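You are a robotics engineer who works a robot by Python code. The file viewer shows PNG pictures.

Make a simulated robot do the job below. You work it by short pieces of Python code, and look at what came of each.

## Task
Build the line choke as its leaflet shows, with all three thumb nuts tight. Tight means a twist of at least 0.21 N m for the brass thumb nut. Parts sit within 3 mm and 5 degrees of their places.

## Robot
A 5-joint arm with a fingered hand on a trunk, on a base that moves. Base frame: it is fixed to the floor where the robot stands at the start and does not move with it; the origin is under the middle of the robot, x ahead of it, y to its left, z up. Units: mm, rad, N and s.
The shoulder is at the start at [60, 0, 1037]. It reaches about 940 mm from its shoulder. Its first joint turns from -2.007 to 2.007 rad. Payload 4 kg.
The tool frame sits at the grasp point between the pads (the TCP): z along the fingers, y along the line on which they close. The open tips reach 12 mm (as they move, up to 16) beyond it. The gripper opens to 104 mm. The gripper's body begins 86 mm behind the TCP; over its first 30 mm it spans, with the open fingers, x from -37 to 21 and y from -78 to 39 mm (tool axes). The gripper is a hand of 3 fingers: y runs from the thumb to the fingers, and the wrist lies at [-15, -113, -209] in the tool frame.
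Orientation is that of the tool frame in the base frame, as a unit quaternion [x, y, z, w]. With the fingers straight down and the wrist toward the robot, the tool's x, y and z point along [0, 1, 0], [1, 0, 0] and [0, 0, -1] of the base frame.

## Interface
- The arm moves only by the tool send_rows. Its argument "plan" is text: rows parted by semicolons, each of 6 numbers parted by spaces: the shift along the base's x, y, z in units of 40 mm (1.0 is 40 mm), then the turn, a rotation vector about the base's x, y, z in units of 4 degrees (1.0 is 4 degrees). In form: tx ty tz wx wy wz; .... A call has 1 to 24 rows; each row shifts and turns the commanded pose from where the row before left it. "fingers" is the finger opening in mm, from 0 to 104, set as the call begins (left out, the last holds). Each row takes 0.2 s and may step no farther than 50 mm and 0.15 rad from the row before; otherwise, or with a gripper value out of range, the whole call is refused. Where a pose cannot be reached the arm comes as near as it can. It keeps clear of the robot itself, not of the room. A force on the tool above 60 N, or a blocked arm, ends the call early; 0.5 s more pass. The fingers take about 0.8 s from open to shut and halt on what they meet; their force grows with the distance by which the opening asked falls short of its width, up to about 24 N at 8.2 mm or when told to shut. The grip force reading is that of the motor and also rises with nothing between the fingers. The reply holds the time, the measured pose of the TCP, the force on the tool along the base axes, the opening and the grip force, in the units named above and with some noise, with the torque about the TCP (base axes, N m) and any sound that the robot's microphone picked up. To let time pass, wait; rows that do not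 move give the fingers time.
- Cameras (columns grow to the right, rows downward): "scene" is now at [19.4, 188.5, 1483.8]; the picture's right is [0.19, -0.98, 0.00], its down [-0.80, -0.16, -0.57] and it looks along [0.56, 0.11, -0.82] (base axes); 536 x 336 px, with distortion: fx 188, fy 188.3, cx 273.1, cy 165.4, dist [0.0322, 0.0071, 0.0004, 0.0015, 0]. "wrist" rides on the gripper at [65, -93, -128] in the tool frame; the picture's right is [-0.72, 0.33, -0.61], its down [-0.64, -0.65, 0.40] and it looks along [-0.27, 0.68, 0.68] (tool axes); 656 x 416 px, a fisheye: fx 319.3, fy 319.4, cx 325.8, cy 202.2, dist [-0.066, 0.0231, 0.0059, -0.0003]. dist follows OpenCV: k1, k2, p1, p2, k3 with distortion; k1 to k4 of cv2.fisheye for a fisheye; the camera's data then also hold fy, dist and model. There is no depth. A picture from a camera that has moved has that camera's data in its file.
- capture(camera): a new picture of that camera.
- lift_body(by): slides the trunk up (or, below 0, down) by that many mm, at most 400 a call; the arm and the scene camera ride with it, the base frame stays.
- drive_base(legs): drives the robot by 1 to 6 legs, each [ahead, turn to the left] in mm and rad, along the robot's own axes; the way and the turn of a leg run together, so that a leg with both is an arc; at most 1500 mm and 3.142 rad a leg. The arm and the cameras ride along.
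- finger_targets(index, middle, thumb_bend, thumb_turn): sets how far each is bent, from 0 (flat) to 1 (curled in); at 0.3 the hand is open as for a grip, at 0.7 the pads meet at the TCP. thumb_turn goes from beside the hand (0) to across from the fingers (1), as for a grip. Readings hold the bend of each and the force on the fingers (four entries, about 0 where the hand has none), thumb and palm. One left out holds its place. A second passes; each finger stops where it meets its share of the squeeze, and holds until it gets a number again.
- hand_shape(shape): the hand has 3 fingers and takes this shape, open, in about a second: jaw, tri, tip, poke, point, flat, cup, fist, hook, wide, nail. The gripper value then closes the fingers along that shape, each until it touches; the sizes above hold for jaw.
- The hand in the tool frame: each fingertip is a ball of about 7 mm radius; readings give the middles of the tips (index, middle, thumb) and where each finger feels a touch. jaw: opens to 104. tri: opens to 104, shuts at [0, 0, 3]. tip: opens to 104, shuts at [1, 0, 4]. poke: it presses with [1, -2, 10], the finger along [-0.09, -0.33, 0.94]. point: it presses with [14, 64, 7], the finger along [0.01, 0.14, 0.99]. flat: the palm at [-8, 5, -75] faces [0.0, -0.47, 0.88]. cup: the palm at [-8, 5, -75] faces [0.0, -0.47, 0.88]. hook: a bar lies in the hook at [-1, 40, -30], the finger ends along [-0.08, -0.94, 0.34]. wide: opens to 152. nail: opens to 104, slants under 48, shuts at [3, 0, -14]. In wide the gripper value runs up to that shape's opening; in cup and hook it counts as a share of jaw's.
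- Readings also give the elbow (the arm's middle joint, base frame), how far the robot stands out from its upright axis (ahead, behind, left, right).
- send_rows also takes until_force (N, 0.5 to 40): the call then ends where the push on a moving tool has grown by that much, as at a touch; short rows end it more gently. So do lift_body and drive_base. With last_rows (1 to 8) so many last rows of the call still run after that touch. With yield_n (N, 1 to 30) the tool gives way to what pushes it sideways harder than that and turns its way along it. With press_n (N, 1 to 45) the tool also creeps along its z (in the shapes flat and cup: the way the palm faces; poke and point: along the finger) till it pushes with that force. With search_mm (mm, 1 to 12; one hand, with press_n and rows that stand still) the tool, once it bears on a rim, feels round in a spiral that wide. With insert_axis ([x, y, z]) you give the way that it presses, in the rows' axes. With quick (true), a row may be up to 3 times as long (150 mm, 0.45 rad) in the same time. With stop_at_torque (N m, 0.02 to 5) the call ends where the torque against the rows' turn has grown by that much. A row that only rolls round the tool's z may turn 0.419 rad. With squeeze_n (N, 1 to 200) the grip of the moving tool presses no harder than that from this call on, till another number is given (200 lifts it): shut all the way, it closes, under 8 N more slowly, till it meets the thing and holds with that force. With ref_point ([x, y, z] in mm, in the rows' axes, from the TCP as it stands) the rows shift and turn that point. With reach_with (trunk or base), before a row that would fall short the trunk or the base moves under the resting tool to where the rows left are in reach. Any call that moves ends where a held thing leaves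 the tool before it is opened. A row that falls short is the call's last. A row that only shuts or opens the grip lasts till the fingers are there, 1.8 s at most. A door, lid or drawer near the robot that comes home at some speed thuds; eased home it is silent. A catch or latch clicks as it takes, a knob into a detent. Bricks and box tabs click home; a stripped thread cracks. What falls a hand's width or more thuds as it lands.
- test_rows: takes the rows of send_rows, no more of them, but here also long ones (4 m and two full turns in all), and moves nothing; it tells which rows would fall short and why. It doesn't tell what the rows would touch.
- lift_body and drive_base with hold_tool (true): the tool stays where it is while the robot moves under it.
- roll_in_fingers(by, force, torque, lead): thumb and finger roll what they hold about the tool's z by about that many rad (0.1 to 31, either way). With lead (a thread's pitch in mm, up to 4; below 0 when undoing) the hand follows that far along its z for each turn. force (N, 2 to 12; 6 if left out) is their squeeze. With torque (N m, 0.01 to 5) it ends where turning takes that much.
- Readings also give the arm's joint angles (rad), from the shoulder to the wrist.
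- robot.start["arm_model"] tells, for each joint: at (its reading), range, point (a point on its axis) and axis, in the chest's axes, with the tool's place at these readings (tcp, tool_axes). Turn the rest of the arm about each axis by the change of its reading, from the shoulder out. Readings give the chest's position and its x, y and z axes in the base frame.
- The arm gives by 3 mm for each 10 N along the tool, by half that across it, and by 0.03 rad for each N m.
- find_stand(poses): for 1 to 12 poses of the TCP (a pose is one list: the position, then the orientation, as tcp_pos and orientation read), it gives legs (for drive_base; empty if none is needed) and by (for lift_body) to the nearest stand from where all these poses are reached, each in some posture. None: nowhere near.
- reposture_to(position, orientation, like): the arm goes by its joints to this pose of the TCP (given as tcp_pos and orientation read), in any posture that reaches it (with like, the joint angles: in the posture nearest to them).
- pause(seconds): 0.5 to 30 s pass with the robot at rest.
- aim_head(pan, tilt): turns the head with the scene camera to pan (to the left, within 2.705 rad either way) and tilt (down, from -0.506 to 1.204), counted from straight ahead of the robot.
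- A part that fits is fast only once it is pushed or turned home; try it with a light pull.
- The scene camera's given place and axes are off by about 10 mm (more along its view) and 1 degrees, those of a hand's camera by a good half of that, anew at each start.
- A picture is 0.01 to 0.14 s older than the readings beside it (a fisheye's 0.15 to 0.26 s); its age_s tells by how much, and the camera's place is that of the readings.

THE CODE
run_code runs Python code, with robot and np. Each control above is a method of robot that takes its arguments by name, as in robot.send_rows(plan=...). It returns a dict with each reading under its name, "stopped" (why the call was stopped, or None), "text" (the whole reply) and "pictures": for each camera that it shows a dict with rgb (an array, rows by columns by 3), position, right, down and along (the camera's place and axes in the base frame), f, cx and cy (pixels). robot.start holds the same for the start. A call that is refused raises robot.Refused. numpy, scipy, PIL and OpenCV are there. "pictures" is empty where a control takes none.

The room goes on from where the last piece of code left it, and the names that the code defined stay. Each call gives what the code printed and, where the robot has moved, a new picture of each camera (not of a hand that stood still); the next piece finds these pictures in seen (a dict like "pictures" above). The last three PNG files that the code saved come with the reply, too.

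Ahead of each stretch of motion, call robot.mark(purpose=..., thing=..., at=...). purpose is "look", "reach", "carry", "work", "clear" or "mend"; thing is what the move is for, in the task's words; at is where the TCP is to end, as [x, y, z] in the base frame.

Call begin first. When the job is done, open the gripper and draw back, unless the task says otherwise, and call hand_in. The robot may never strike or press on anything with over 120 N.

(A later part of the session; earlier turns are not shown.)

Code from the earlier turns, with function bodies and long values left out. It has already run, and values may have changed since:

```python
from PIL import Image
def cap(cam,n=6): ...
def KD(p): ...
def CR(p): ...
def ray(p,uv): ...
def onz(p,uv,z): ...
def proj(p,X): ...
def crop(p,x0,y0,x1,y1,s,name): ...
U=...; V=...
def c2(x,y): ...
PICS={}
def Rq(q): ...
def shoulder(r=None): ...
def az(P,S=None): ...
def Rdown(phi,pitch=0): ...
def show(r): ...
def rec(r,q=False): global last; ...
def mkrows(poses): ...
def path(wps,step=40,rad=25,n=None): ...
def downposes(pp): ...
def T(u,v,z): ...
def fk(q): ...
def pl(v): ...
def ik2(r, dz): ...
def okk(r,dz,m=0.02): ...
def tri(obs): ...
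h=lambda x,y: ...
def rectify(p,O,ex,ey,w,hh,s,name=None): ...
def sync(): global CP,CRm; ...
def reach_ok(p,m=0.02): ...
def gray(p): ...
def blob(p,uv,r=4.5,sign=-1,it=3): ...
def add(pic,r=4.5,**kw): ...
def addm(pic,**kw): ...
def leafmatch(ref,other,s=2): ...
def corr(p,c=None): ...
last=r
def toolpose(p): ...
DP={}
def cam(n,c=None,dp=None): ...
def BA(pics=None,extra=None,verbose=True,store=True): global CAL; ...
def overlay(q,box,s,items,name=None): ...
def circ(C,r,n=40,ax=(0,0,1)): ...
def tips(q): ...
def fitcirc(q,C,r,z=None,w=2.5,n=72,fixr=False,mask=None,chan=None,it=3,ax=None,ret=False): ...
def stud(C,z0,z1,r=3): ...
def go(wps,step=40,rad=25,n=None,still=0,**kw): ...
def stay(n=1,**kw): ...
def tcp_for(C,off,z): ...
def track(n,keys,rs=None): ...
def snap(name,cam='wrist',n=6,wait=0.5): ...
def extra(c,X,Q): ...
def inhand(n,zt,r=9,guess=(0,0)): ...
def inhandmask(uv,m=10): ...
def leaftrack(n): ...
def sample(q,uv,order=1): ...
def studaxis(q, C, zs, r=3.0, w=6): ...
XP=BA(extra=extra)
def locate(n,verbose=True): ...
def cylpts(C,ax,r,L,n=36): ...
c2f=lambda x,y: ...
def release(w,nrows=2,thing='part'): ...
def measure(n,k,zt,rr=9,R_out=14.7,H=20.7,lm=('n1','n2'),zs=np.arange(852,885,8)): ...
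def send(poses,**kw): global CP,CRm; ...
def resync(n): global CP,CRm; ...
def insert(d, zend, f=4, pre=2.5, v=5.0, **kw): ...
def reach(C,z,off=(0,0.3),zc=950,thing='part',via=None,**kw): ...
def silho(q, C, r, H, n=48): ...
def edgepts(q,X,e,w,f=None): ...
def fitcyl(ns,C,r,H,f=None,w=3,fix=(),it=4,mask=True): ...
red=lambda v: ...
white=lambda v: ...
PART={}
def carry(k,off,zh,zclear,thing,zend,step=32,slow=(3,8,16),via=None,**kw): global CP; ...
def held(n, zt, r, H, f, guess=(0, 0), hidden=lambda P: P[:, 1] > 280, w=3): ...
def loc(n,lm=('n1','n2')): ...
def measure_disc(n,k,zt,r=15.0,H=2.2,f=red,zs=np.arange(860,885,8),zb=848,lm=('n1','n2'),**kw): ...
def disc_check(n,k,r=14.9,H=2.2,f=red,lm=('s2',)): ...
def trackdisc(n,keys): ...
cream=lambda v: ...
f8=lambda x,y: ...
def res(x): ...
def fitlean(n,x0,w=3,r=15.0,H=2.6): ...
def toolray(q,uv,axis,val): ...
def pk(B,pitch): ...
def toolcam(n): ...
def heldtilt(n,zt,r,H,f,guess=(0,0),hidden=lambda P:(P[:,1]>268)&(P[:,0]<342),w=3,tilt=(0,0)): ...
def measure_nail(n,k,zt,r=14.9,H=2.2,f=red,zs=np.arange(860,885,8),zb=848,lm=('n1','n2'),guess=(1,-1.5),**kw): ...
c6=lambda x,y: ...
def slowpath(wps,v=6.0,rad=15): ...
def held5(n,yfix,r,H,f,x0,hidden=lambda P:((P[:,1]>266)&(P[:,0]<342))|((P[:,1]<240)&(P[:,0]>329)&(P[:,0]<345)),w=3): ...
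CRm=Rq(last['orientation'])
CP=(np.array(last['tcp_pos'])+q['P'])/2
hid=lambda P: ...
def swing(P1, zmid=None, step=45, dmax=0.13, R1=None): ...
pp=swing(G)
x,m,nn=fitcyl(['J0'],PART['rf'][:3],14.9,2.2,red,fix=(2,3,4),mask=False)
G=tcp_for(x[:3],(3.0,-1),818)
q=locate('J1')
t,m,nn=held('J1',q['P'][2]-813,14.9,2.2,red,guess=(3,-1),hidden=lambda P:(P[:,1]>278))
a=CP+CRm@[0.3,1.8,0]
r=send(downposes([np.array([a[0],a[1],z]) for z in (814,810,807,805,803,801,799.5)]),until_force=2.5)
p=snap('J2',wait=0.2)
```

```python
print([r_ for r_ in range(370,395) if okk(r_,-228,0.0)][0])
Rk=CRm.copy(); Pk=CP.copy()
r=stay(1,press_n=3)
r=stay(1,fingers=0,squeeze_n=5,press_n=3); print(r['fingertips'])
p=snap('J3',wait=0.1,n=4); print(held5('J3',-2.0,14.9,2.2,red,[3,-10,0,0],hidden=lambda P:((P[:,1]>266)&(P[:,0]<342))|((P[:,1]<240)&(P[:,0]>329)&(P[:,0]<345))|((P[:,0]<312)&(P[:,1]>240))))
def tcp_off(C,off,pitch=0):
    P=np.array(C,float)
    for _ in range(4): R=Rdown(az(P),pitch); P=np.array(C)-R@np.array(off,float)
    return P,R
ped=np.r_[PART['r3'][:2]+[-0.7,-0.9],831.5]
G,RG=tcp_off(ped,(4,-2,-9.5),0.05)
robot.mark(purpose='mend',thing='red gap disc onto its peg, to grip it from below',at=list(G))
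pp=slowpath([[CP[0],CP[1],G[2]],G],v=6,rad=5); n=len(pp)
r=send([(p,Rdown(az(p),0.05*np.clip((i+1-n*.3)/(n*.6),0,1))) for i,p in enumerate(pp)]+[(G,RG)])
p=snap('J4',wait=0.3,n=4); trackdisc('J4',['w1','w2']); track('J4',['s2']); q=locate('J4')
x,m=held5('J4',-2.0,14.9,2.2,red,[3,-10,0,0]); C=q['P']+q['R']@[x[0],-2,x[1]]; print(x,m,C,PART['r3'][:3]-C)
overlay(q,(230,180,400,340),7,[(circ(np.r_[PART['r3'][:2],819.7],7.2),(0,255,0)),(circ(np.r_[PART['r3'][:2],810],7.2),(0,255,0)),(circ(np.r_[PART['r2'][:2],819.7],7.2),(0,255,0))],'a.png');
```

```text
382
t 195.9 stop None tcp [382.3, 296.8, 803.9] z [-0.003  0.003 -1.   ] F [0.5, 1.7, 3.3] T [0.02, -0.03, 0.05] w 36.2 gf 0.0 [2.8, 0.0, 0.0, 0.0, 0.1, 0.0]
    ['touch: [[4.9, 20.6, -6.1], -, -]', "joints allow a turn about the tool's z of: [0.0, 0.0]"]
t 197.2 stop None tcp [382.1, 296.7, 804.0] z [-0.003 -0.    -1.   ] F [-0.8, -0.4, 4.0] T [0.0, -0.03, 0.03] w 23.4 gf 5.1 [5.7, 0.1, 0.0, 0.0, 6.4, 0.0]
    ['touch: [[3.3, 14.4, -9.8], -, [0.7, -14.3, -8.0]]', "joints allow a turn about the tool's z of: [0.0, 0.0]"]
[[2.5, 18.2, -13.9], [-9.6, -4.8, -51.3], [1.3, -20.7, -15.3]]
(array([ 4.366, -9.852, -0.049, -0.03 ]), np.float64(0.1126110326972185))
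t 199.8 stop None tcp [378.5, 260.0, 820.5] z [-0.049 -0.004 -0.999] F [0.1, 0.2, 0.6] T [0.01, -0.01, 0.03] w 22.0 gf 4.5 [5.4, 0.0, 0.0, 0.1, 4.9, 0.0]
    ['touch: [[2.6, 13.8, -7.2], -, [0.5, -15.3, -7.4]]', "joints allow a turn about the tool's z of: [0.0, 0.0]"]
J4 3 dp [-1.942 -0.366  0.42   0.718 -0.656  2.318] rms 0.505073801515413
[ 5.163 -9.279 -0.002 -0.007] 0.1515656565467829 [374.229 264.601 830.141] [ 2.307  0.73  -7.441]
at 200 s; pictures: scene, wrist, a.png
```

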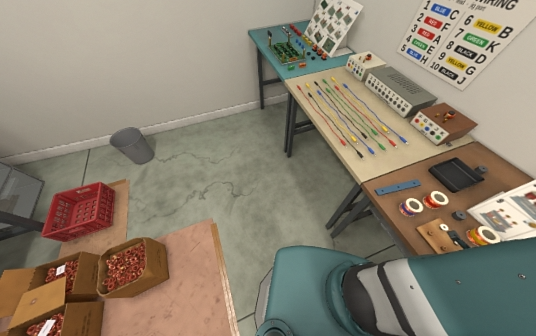

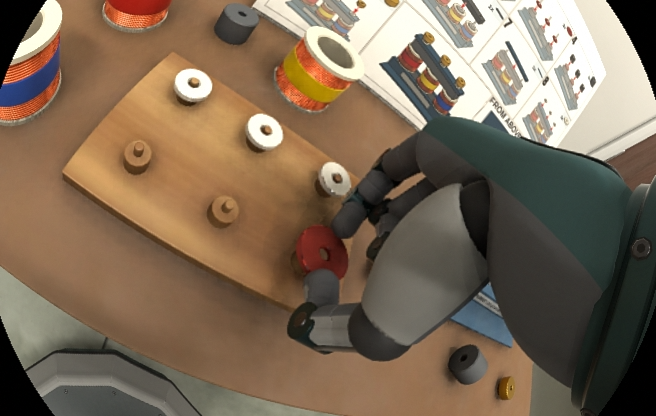

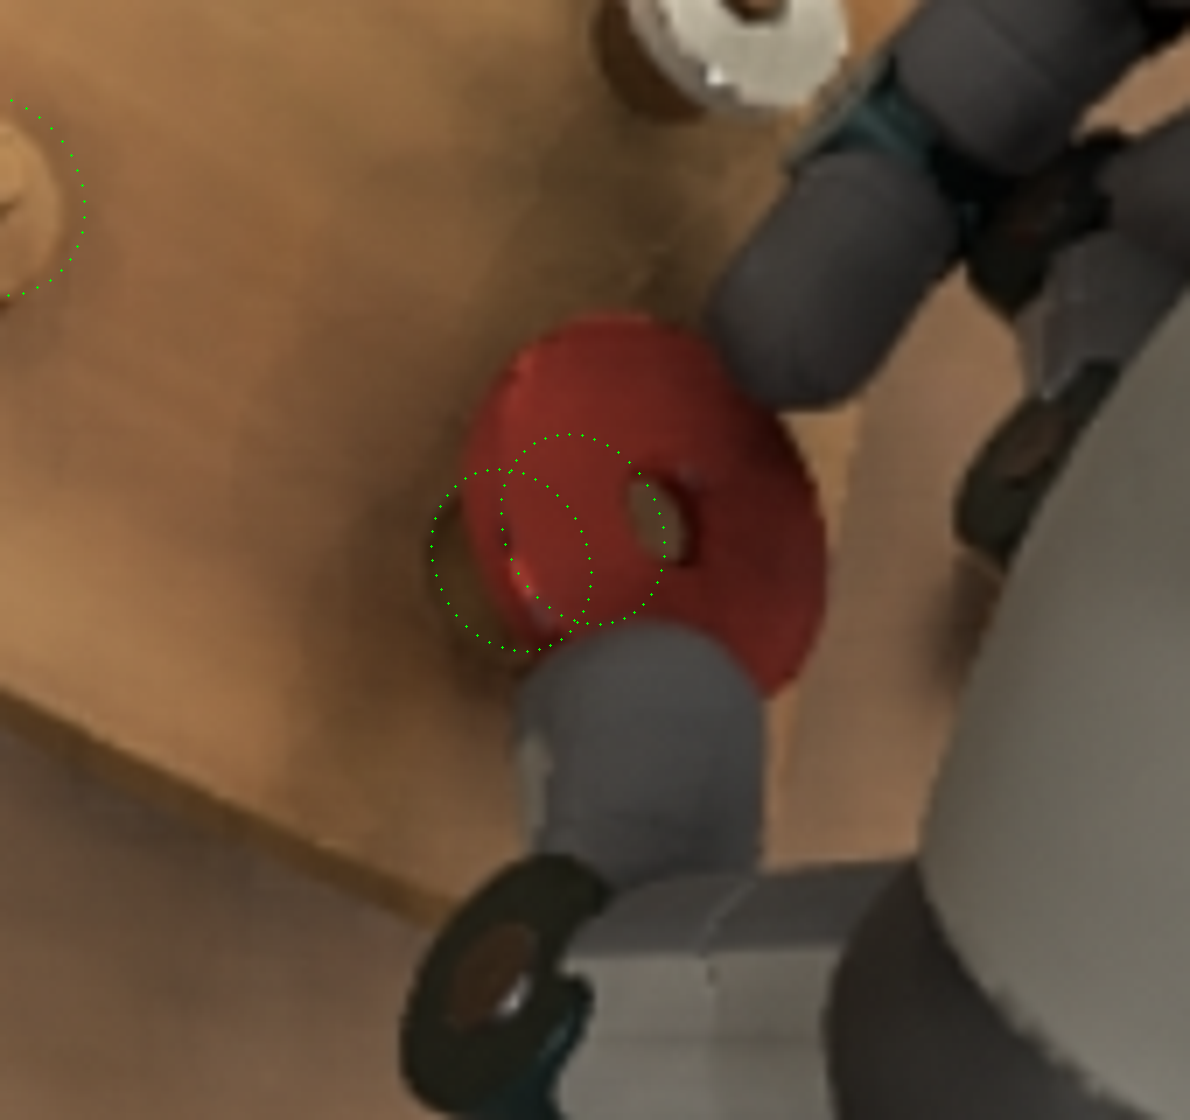

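```python
a=CP+[2.1,0.7,-0.5]
r=send([(p,Rdown(az(p),0.05)) for p in (a,a,a+[0,0,-2],a+[0,0,-4],a+[0,0,-6],a+[0,0,-7.5],a+[0,0,-9])],until_force=2)
p=snap('J5',wait=0.2,n=4); print(held5('J5',-2.0,14.9,2.2,red,[5,-10,0,0])); crop(p,230,180,400,340,7,'a.png')
```

```text
t 201.3 stop stopped in row 5: the force on the tool changed by as much as was asked; the commanded pose now lies on the row's line, as far along as the tool got tcp [380.5, 259.8, 818.9] z [-0.051 -0.006 -0.999] F [-0.7, -0.1, 1.5] T [0.02, -0.01, 0.02] w 22.0 gf 5.5 [6.2, 0.0, 0.1, 0.1, 5.4, 0.1]
    ['touch: [[1.1, 13.4, -8.6], -, [1.9, -14.3, -8.0]]', "joints allow a turn about the tool's z of: [0.0, 0.0]", "stopped in row 5: the force on the tool changed by as much as was asked; the commanded pose now lies on the row's line, as far along as the tool got"]
(array([ 5.248, -9.792,  0.01 , -0.082]), np.float64(0.16638211762065858))
at 201 s; pictures: scene, wrist, a.png
```

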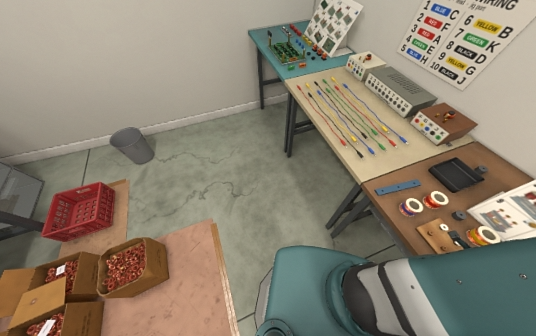

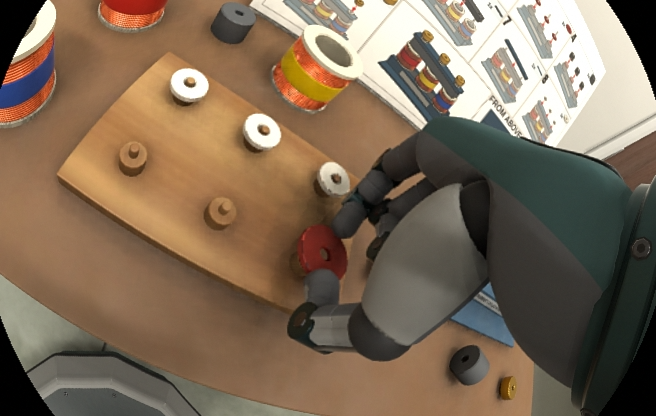

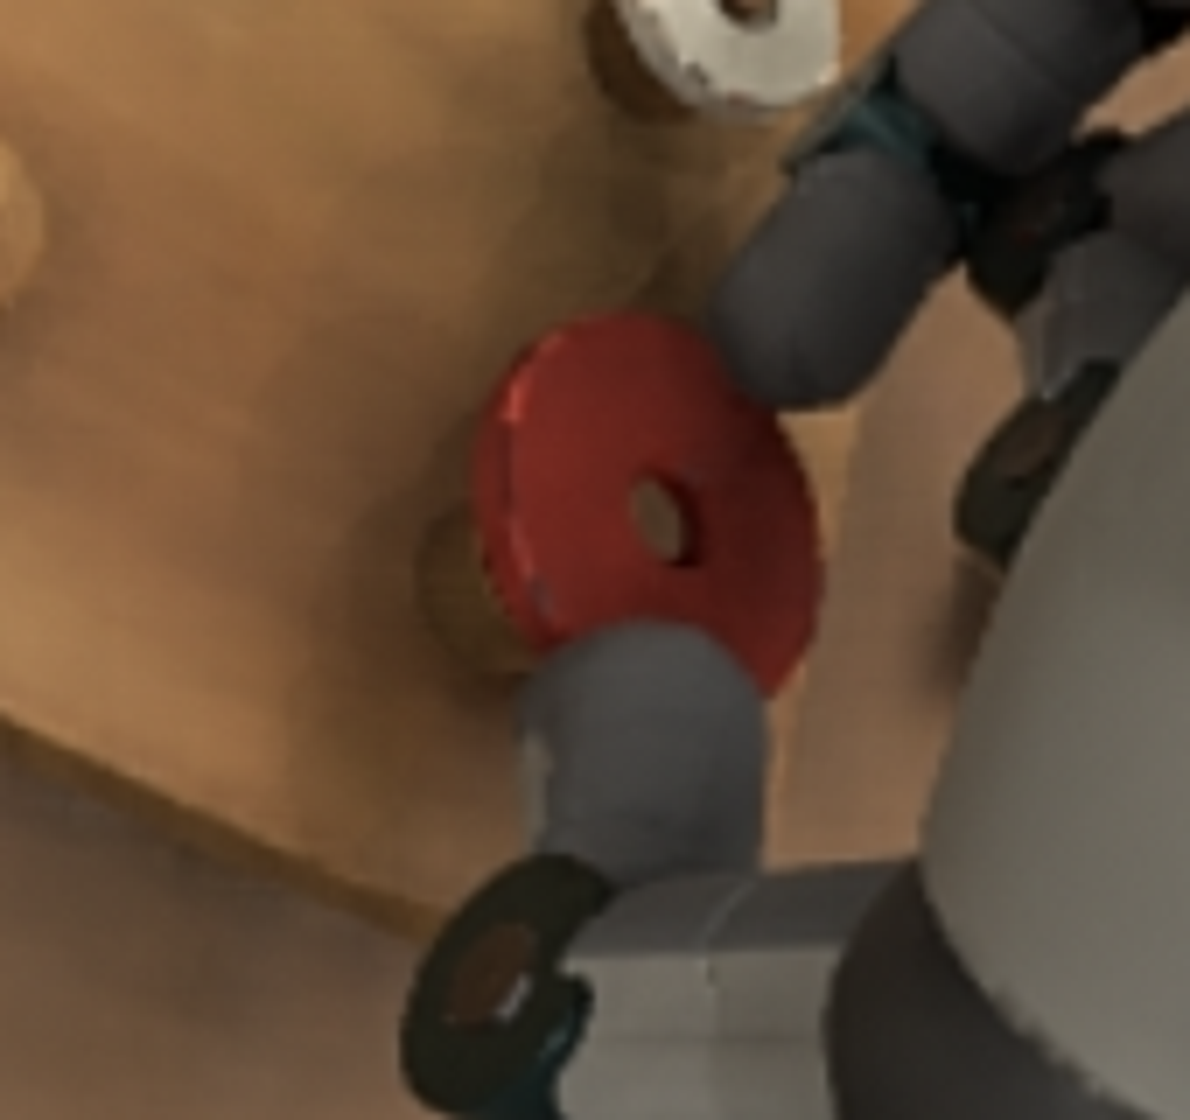

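```python
trackdisc('J5',['w1','w2']); track('J5',['s2']); q=locate('J5')
for n in ('E2','E4','G0','G1'):
    if n not in DP: leaftrack(n); trackdisc(n,['w1','w2','w3']); locate(n)
ims=[]
for n in ('G0','F9','F6','J5'):
    qq=cam(n); row=[]
    for k in ('r3','r2'):
        c=PART[k][:2]; u_,v_=proj(qq,np.r_[c,818]).astype(int); u_=min(max(u_,28),620); v_=min(max(v_,28),388)
        row.append(overlay(qq,(u_-28,v_-28,u_+28,v_+28),7,[(circ(np.r_[c,820],7,24),(0,255,0)),(circ(np.r_[c,810.3],7,24),(0,0,255)),(circ(np.r_[c,825.5],2.5,12),(255,0,0))]))
    ims.append(np.vstack(row))
Image.fromarray(np.hstack(ims)).save('a.png')
x,m=held5('J5',-2.0,14.9,2.2,red,[5,-10,0,0]); C=q['P']+q['R']@[x[0],-2,x[1]]; print(C,(PART['r3'][:3]-C)@q['R'])
```

```text
J5 3 dp [-0.998 -0.886  1.378  1.82  -1.306  0.357] rms 0.4291512799714023
E4 68 dp [ 0.343 -0.206 -0.169 -0.587 -0.16   0.196] rms 0.1375510314567812
[376.997 263.906 829.651] [1.46  0.055 6.959]
at 201 s; pictures: a.png
```

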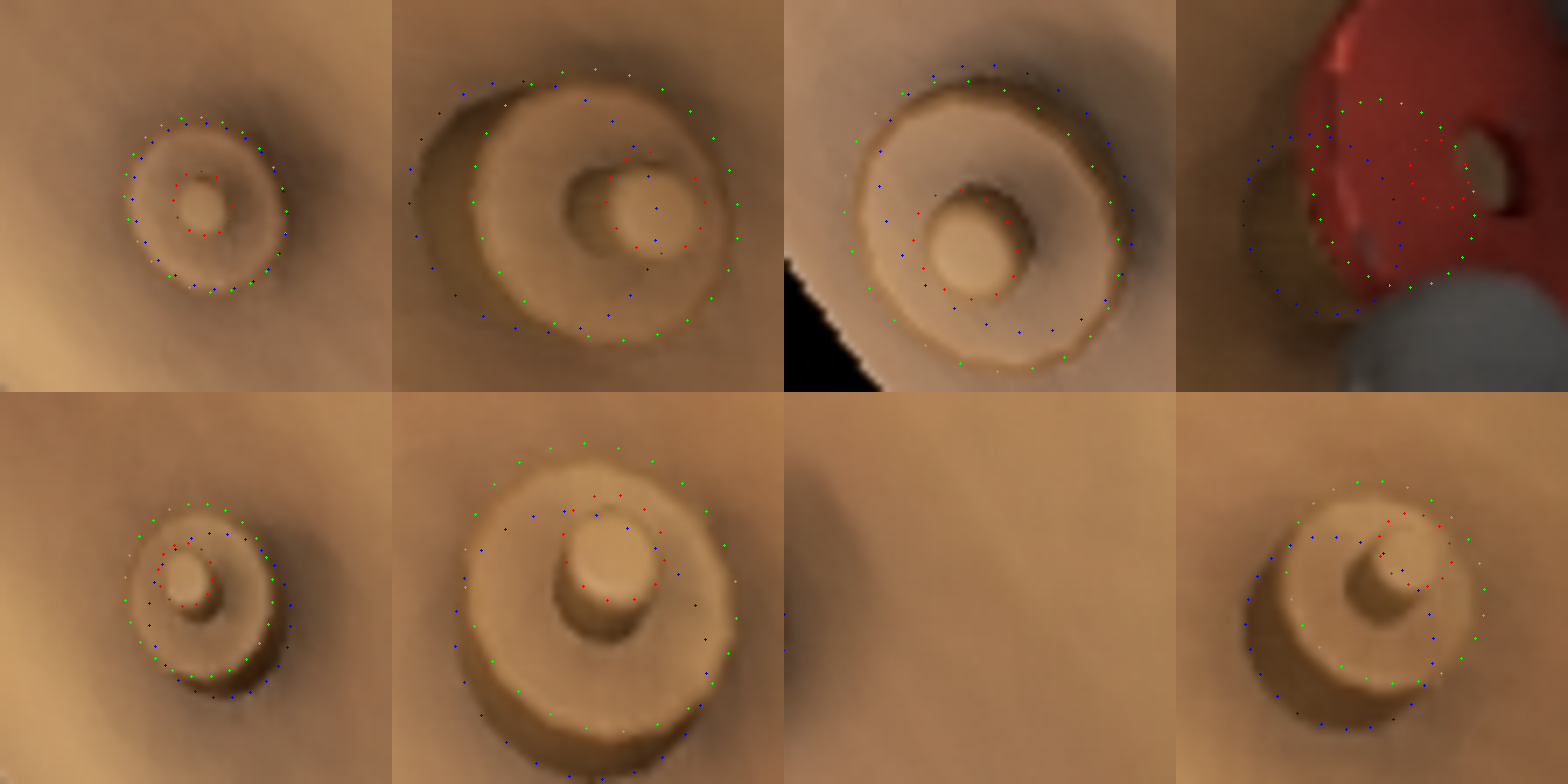

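```python
a=CP+CRm@[1.4,-0.7,0]+[0,0,0.6]
r=send([(p,Rdown(az(p),0.05)) for p in (a,a,a+[0,0,-2],a+[0,0,-4],a+[0,0,-5.5],a+[0,0,-7],a+[0,0,-8.5])],until_force=2)
p=snap('J6',wait=0.2,n=4); print(held5('J6',-2.0,14.9,2.2,red,[5,-10,0,0])); crop(p,230,180,400,340,7,'a.png')
```

```text
t 202.7 stop stopped in row 5: the force on the tool changed by as much as was asked; the commanded pose now lies on the row's line, as far along as the tool got tcp [379.5, 262.4, 818.3] z [-0.049 -0.002 -0.999] F [-1.8, 0.6, 0.0] T [-0.03, 0.0, -0.02] w 22.0 gf 4.8 [5.7, 0.1, 0.0, 0.0, 5.5, 0.1]
    ['touch: [[1.6, 14.9, -8.3], -, [1.1, -14.8, -7.8]]', "joints allow a turn about the tool's z of: [0.0, 0.0]", "stopped in row 5: the force on the tool changed by as much as was asked; the commanded pose now lies on the row's line, as far along as the tool got"]
(array([ 5.157, -9.451, -0.002, -0.06 ]), np.float64(0.13717123190344616))
at 203 s; pictures: scene, wrist, a.png
```

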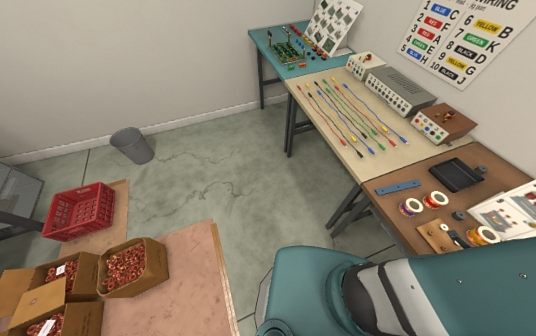

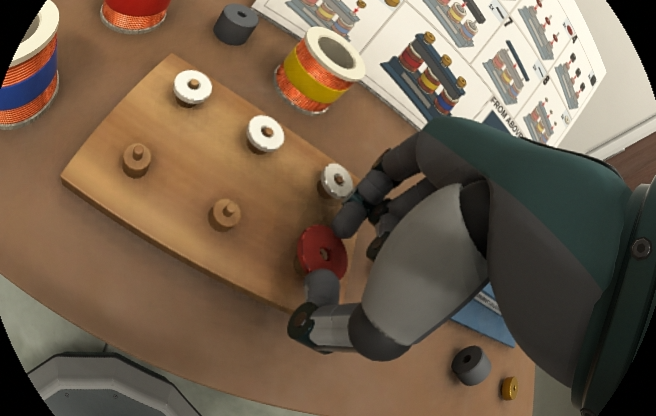

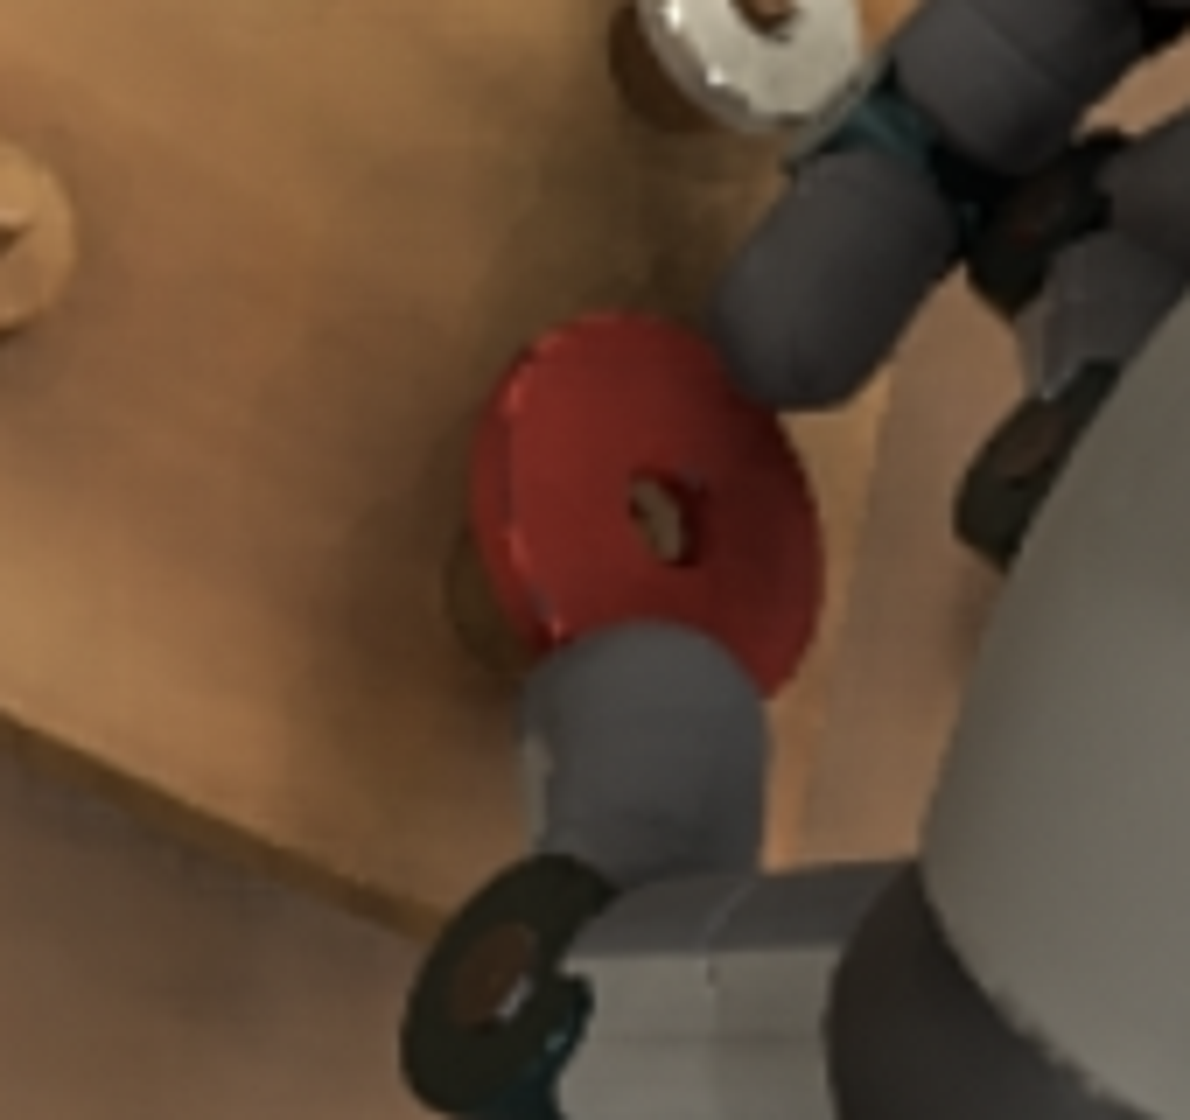

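```python
a=CP+CRm@[0.1,-0.7,0]
r=send([(p,Rdown(az(p),0.05)) for p in (a,a+[0,0,-1.5],a+[0,0,-3],a+[0,0,-4.5],a+[0,0,-6],a+[0,0,-7.5])],until_force=3)
p=snap('J7',wait=0.2,n=4); print(held5('J7',-2.0,14.9,2.2,red,[5,-10,0,0])); crop(p,230,180,400,340,7,'a.png')
```

```text
t 204.3 stop stopped in row 6: the force on the tool changed by as much as was asked; the commanded pose now lies on the row's line, as far along as the tool got tcp [378.8, 262.4, 814.1] z [-0.049 -0.002 -0.999] F [-0.6, -0.2, 1.0] T [0.04, -0.04, 0.01] w 22.0 gf 5.0 [6.1, 0.0, 0.0, 0.1, 5.7, 0.1]
    ['touch: [[1.1, 14.5, -8.2], -, [1.2, -14.9, -7.6]]', "joints allow a turn about the tool's z of: [0.0, 0.0]", "stopped in row 6: the force on the tool changed by as much as was asked; the commanded pose now lies on the row's line, as far along as the tool got"]
(array([ 5.291, -9.804, -0.019, -0.059]), np.float64(0.17065922283623003))
at 204 s; pictures: scene, wrist, a.png
```

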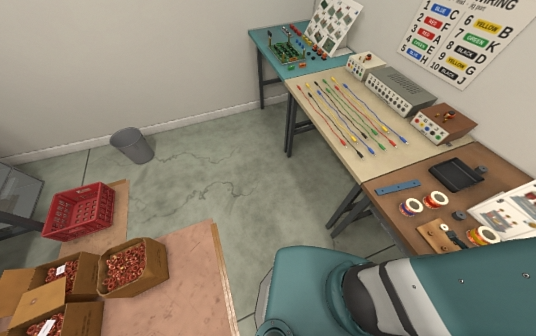

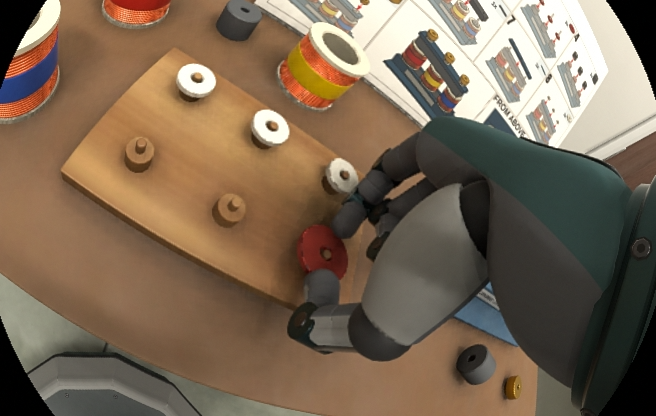

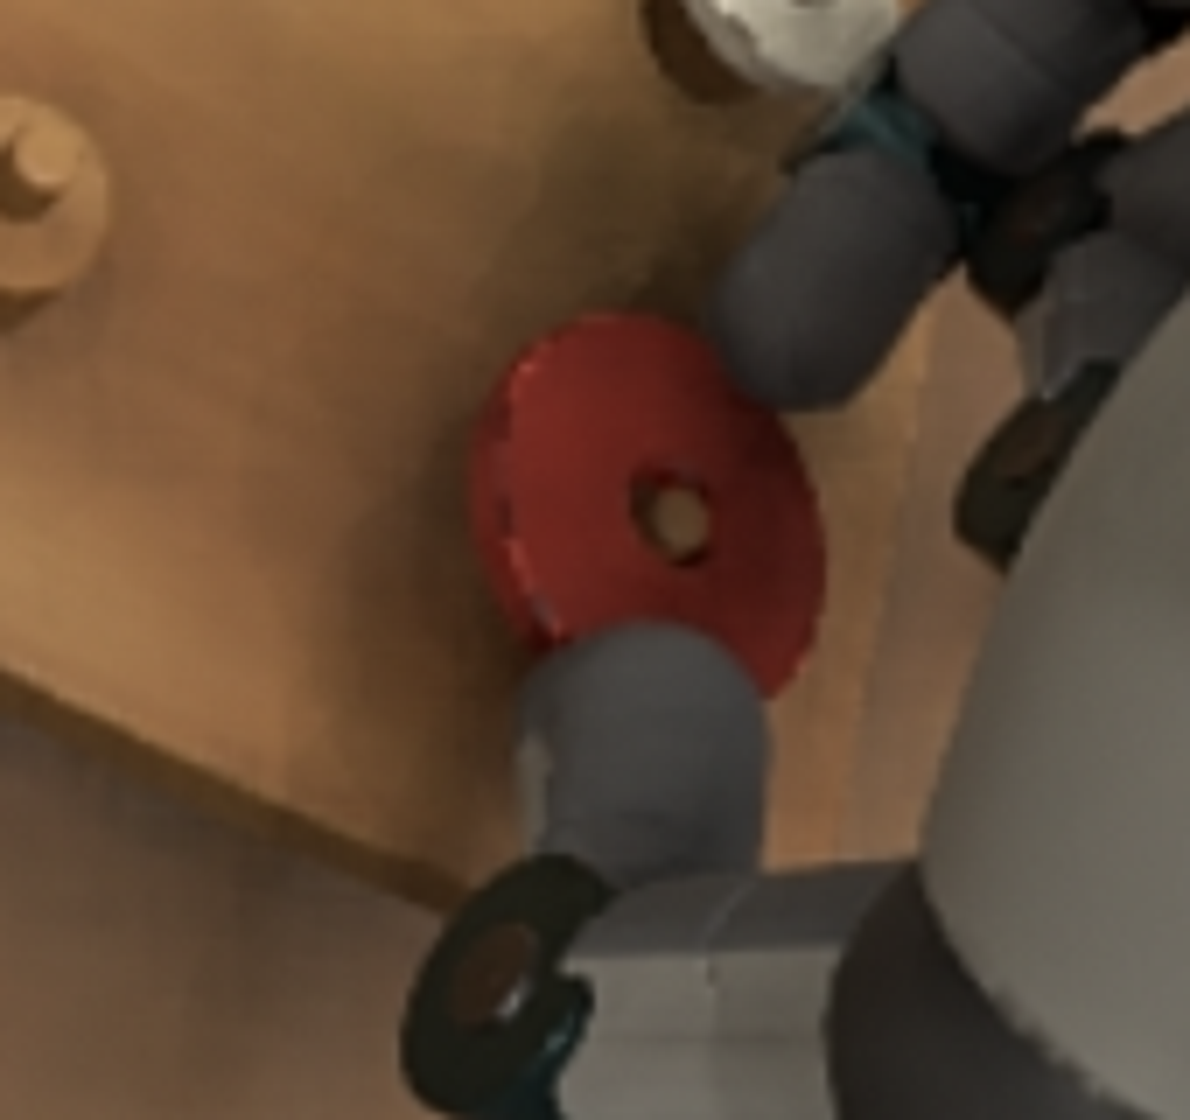

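```python
import inspect
p=snap('c0'); from PIL import Image
Image.fromarray(p['rgb']).resize((1312,832),Image.LANCZOS).save('w.png')
crop(p,240,200,390,330,7,'a.png')
s=cap('scene'); Image.fromarray(s['rgb']).resize((1072,672),Image.LANCZOS).save('s.png')
```

```text
at 204 s; pictures: w.png, a.png, s.png
```

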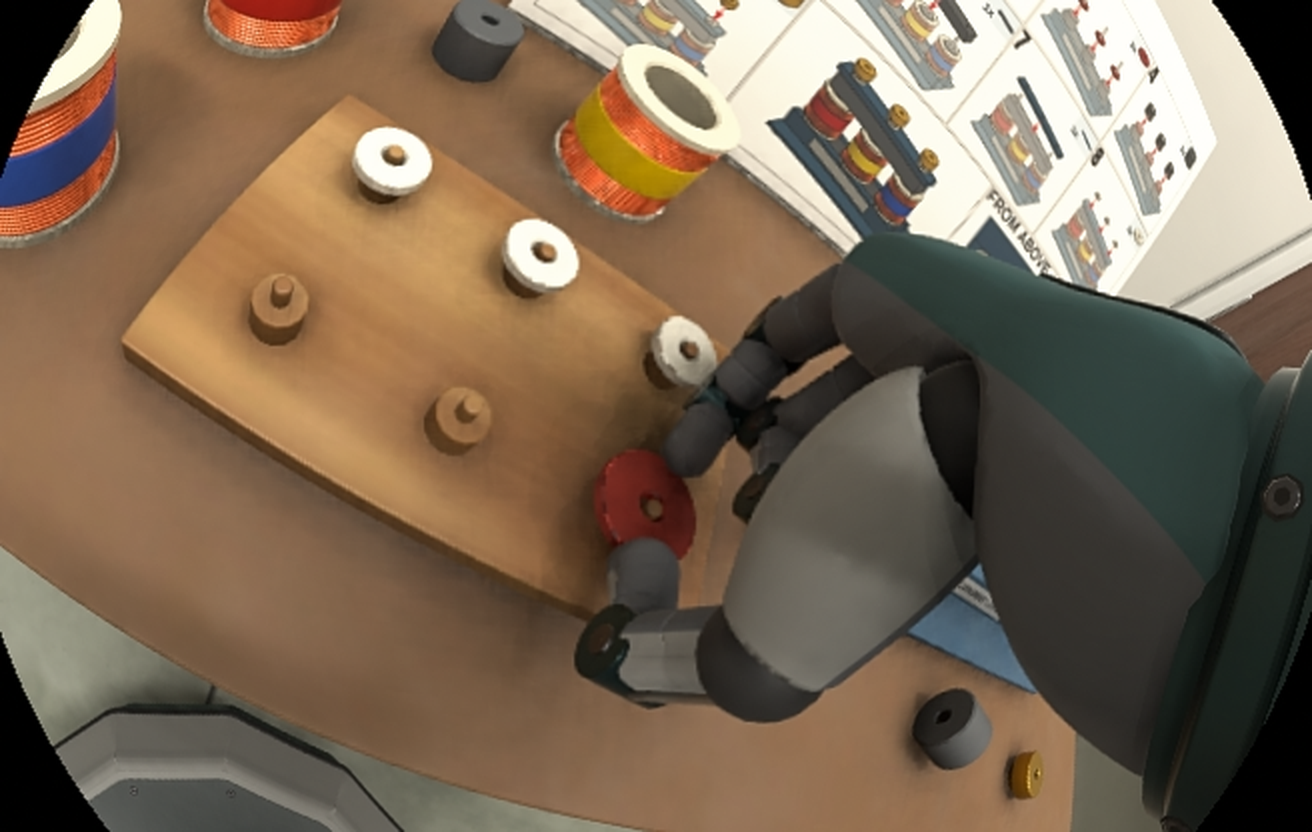

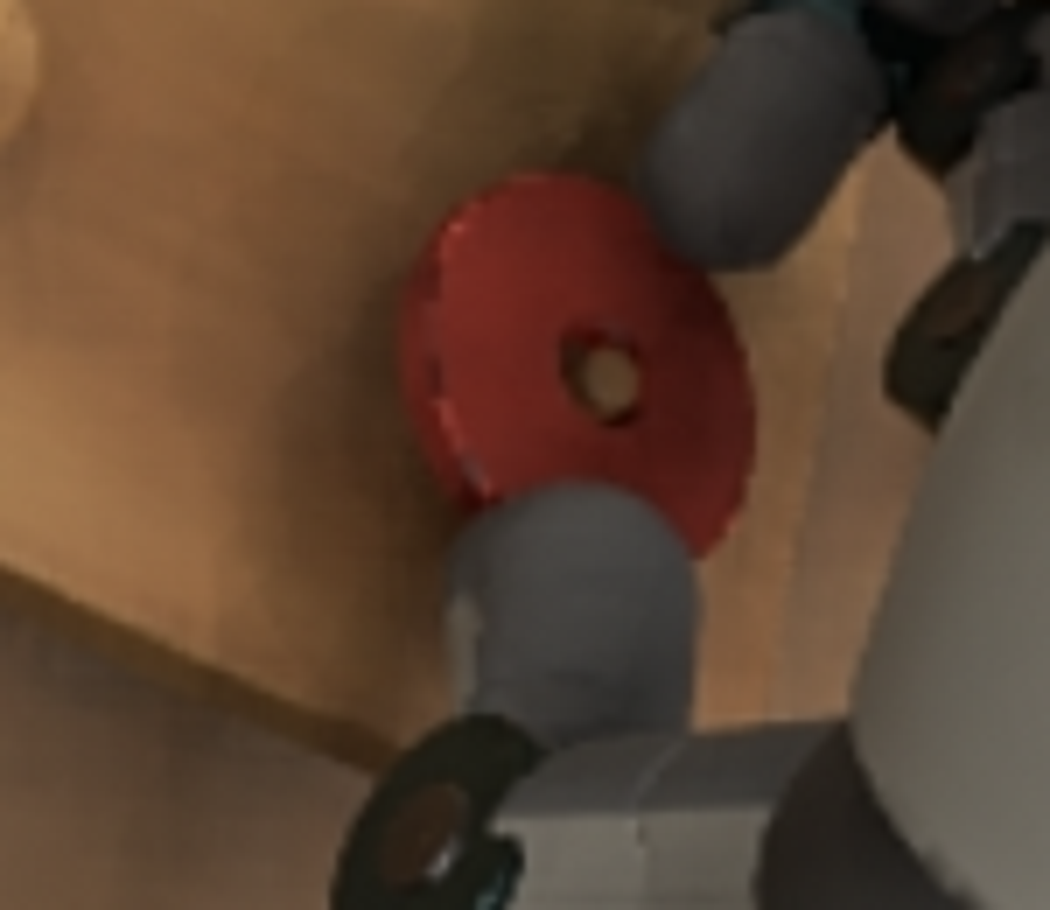

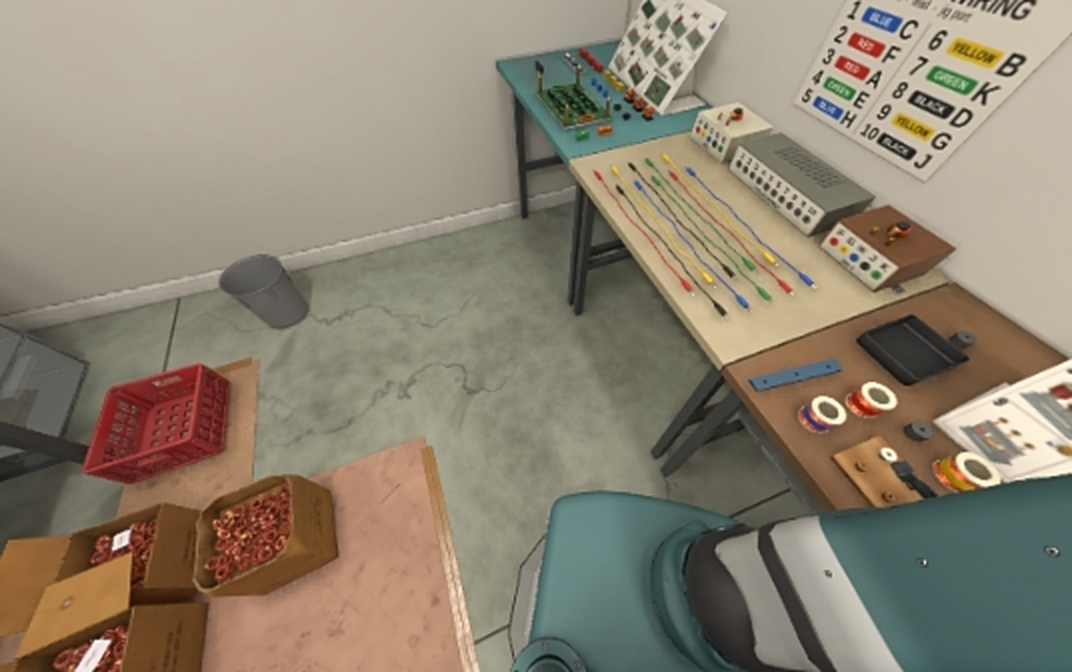

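```python
robot.mark(purpose='mend',thing='third red disc',at=[378,265,811.5])
r=stay(3,fingers=33)
q=loc('c1',('w1','w2','s2','n3'))
print(last['fingertips'] if 'fingertips' in last else last.keys())
C0=XP['r3'].copy(); print('r3',C0,(C0-q['P'])@q['R'])
C2,r2,inl=fitcirc(q,np.array([C0[0],C0[1],823.]),14.9,w=2.5); print(C2,r2,inl,(C2-q['P'])@q['R'])
overlay(q,(240,200,390,330),7,[(circ(np.array([C0[0],C0[1],823.]),14.9),(0,255,0)),(circ(np.array([C0[0],C0[1],820.]),14.9),(255,255,0)),(circ(np.array([C0[0],C0[1],825.5]),2.5),(0,255,255))],'a.png')
```

```text
t 205.8 stop None tcp [378.8, 262.4, 813.8] z [-0.049 -0.002 -0.999] F [-0.5, -0.5, -0.6] T [0.02, 0.04, -0.03] w 34.0 gf 0.0 [0.0, 0.0, 0.0, 0.1, 0.0, 0.0]
    ['mean force: [-0.17, 0.21, 0.52]', "joints allow a turn about the tool's z of: [0.0, 0.0]"]
c1 78 dp [-0.755 -0.905  0.438 -0.262 -0.804  2.962] rms 0.16798365084167738
[[1.5, 24.6, -13.5], [-8.8, -3.4, -47.3], [1.6, -25.1, -14.4]]
Traceback (most recent call last):
  File "code96", line 5, in <module>
    C0=XP['r3'].copy(); print('r3',C0,(C0-q['P'])@q['R'])
       ~~^^^^^^
KeyError: 'r3'
at 206 s; pictures: scene, wrist
```

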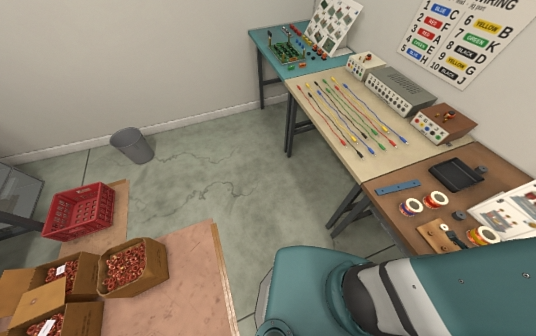

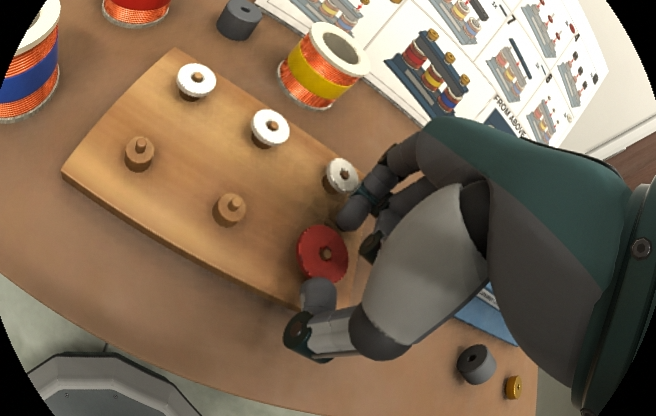

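```python
print([k for k in XP if k[0]!='L'],PART)
q=cam('c1'); C0=q['P']+q['R']@[5.3,-2,-9]; C0[2]=823
C2,r2,inl=fitcirc(q,C0,14.9,w=2.5); print(C2,r2,inl,(C2-q['P'])@q['R'],q['P'])
overlay(q,(260,200,390,320),8,[(circ(C2,14.9),(0,255,0)),(circ(C2-[0,0,3],14.9),(255,255,0)),(circ(C2+[0,0,2.5],2.5),(0,255,255))]+[(circ(q['P']+q['R']@np.array(t),0.5),(255,0,255)) for t in last['fingertips']],'a.png')
```

```text
['s5', 's6', 'n1', 'n3', 'y3', 's4', 'n2', 's3', 's2', 'r1', 'r2', 'w1', 'w2', 'w3'] {'r1': array([345.387, 359.779, 822.7  ,  15.   ,   2.   ]), 'r2': array([360.948, 312.613, 822.7  ,  15.002,   2.   ]), 'r3': array([376.536, 265.331, 822.7  ,  15.083,   1.734]), 'w1': array([394.568, 376.365, 823.   ,  10.899,   0.4  ]), 'w2': array([410.153, 329.003, 823.001,  10.9  ,   0.4  ]), 'w3': array([425.761, 281.713, 823.   ,  10.9  ,   0.4  ]), 'cr': array([418.107, 473.089, 846.334,  25.816,   0.5  ]), 'cy': array([492.107, 344.752, 846.716,  25.834,   0.5  ]), 'cb': array([318.866, 449.314, 846.476,  25.829,   0.5  ]), 'rf': array([380.701, 298.933, 813.034,  14.9  ,   2.2  ]), 'sf': array([678.22 , 599.203, 822.   ,  14.7  ,  20.7  ])}
[377.137 265.816 823.   ] 14.89919542612658 56 [ 4.759 -1.004 -8.68 ] [378.297 261.186 814.27 ]
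at 206 s; pictures: a.png
```

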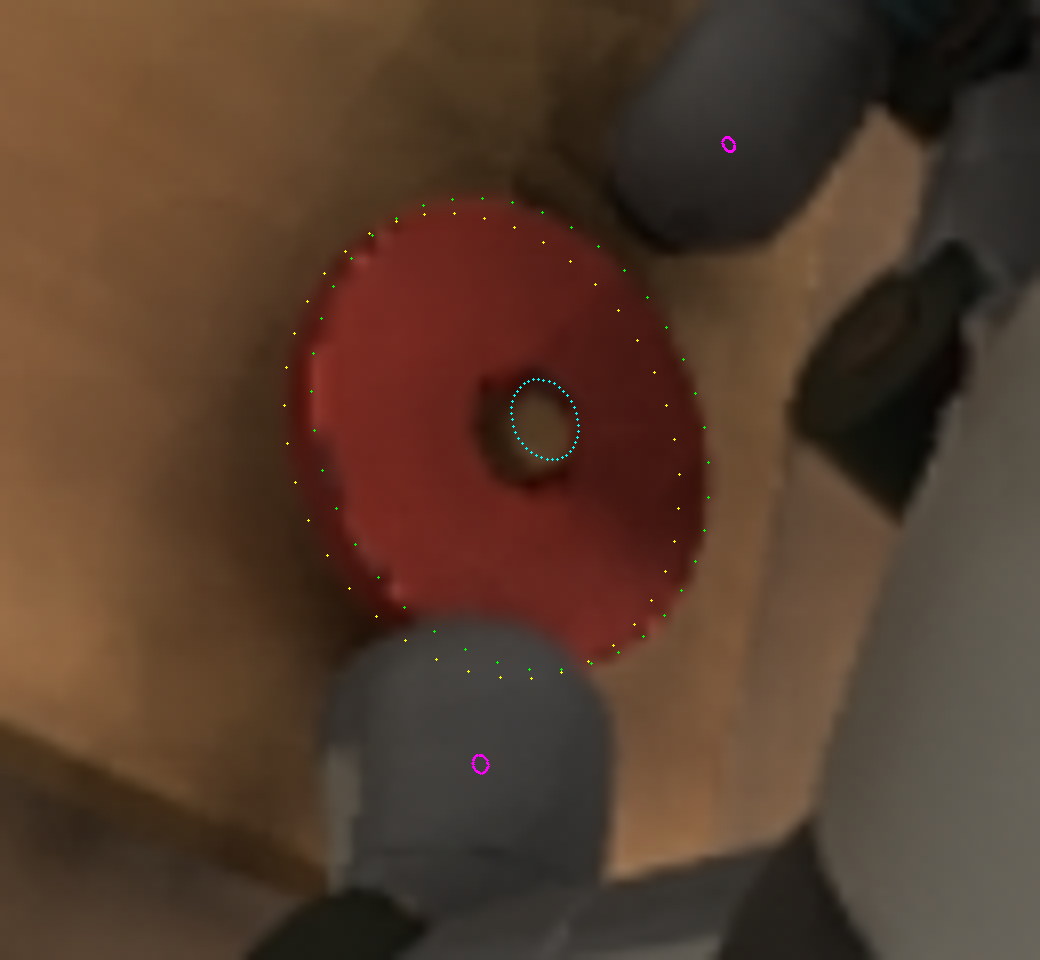

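```python
robot.mark(purpose='reach',thing='third red disc',at=[377.6,265,811.8])
G=CP+CRm@[2.4,-0.3,0]; G[2]=812.0
print(G,CP)
Rg=Rdown(az(G),0.055)
r=send([(G,Rg),(G,Rg)])
r=stay(1,fingers=0,squeeze_n=8)
print(last['fingertips'],last['touch'] if 'touch' in last else '')
q=loc('c2',('w1','w2','s2','n3'))
print(held5('c2',-0.5,14.9,2.6,red,[2.5,-11,0,0]))
crop(PICS['c2'],260,200,390,320,8,'a.png')
```

```text
[377.762 265.004 812.   ] [378.363 262.661 814.1  ]
t 206.3 stop None tcp [378.7, 263.3, 812.7] z [-0.056 -0.006 -0.998] F [0.2, 0.0, -0.4] T [0.0, -0.02, -0.02] w 34.0 gf 0.0 [0.0, 0.1, 0.0, 0.0, 0.0, 0.0]
    ["joints allow a turn about the tool's z of: [0.0, 0.0]"]
t 207.6 stop None tcp [378.4, 263.4, 812.9] z [-0.056 -0.006 -0.998] F [0.0, 0.0, 0.9] T [0.0, 0.01, 0.0] w 22.5 gf 8.4 [8.8, 0.0, 0.1, 0.0, 8.1, 0.0]
    ['mean force: [-0.17, -0.11, 0.15]', 'touch: [[2.1, 12.9, -11.2], -, [-0.7, -15.3, -6.9]]', "joints allow a turn about the tool's z of: [0.0, 0.0]"]
[[3.6, 17.6, -13.7], [-8.8, -3.8, -52.6], [3.2, -20.9, -15.4]] [[2.1, 12.9, -11.2], None, [-0.7, -15.3, -6.9]]
c2 80 dp [-1.349 -0.218  0.212 -0.214  0.825  1.928] rms 0.23050204910472089
(array([ 2.558, -9.595, -0.076,  0.013]), np.float64(0.13115148791167996))
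at 208 s; pictures: scene, wrist, a.png
```

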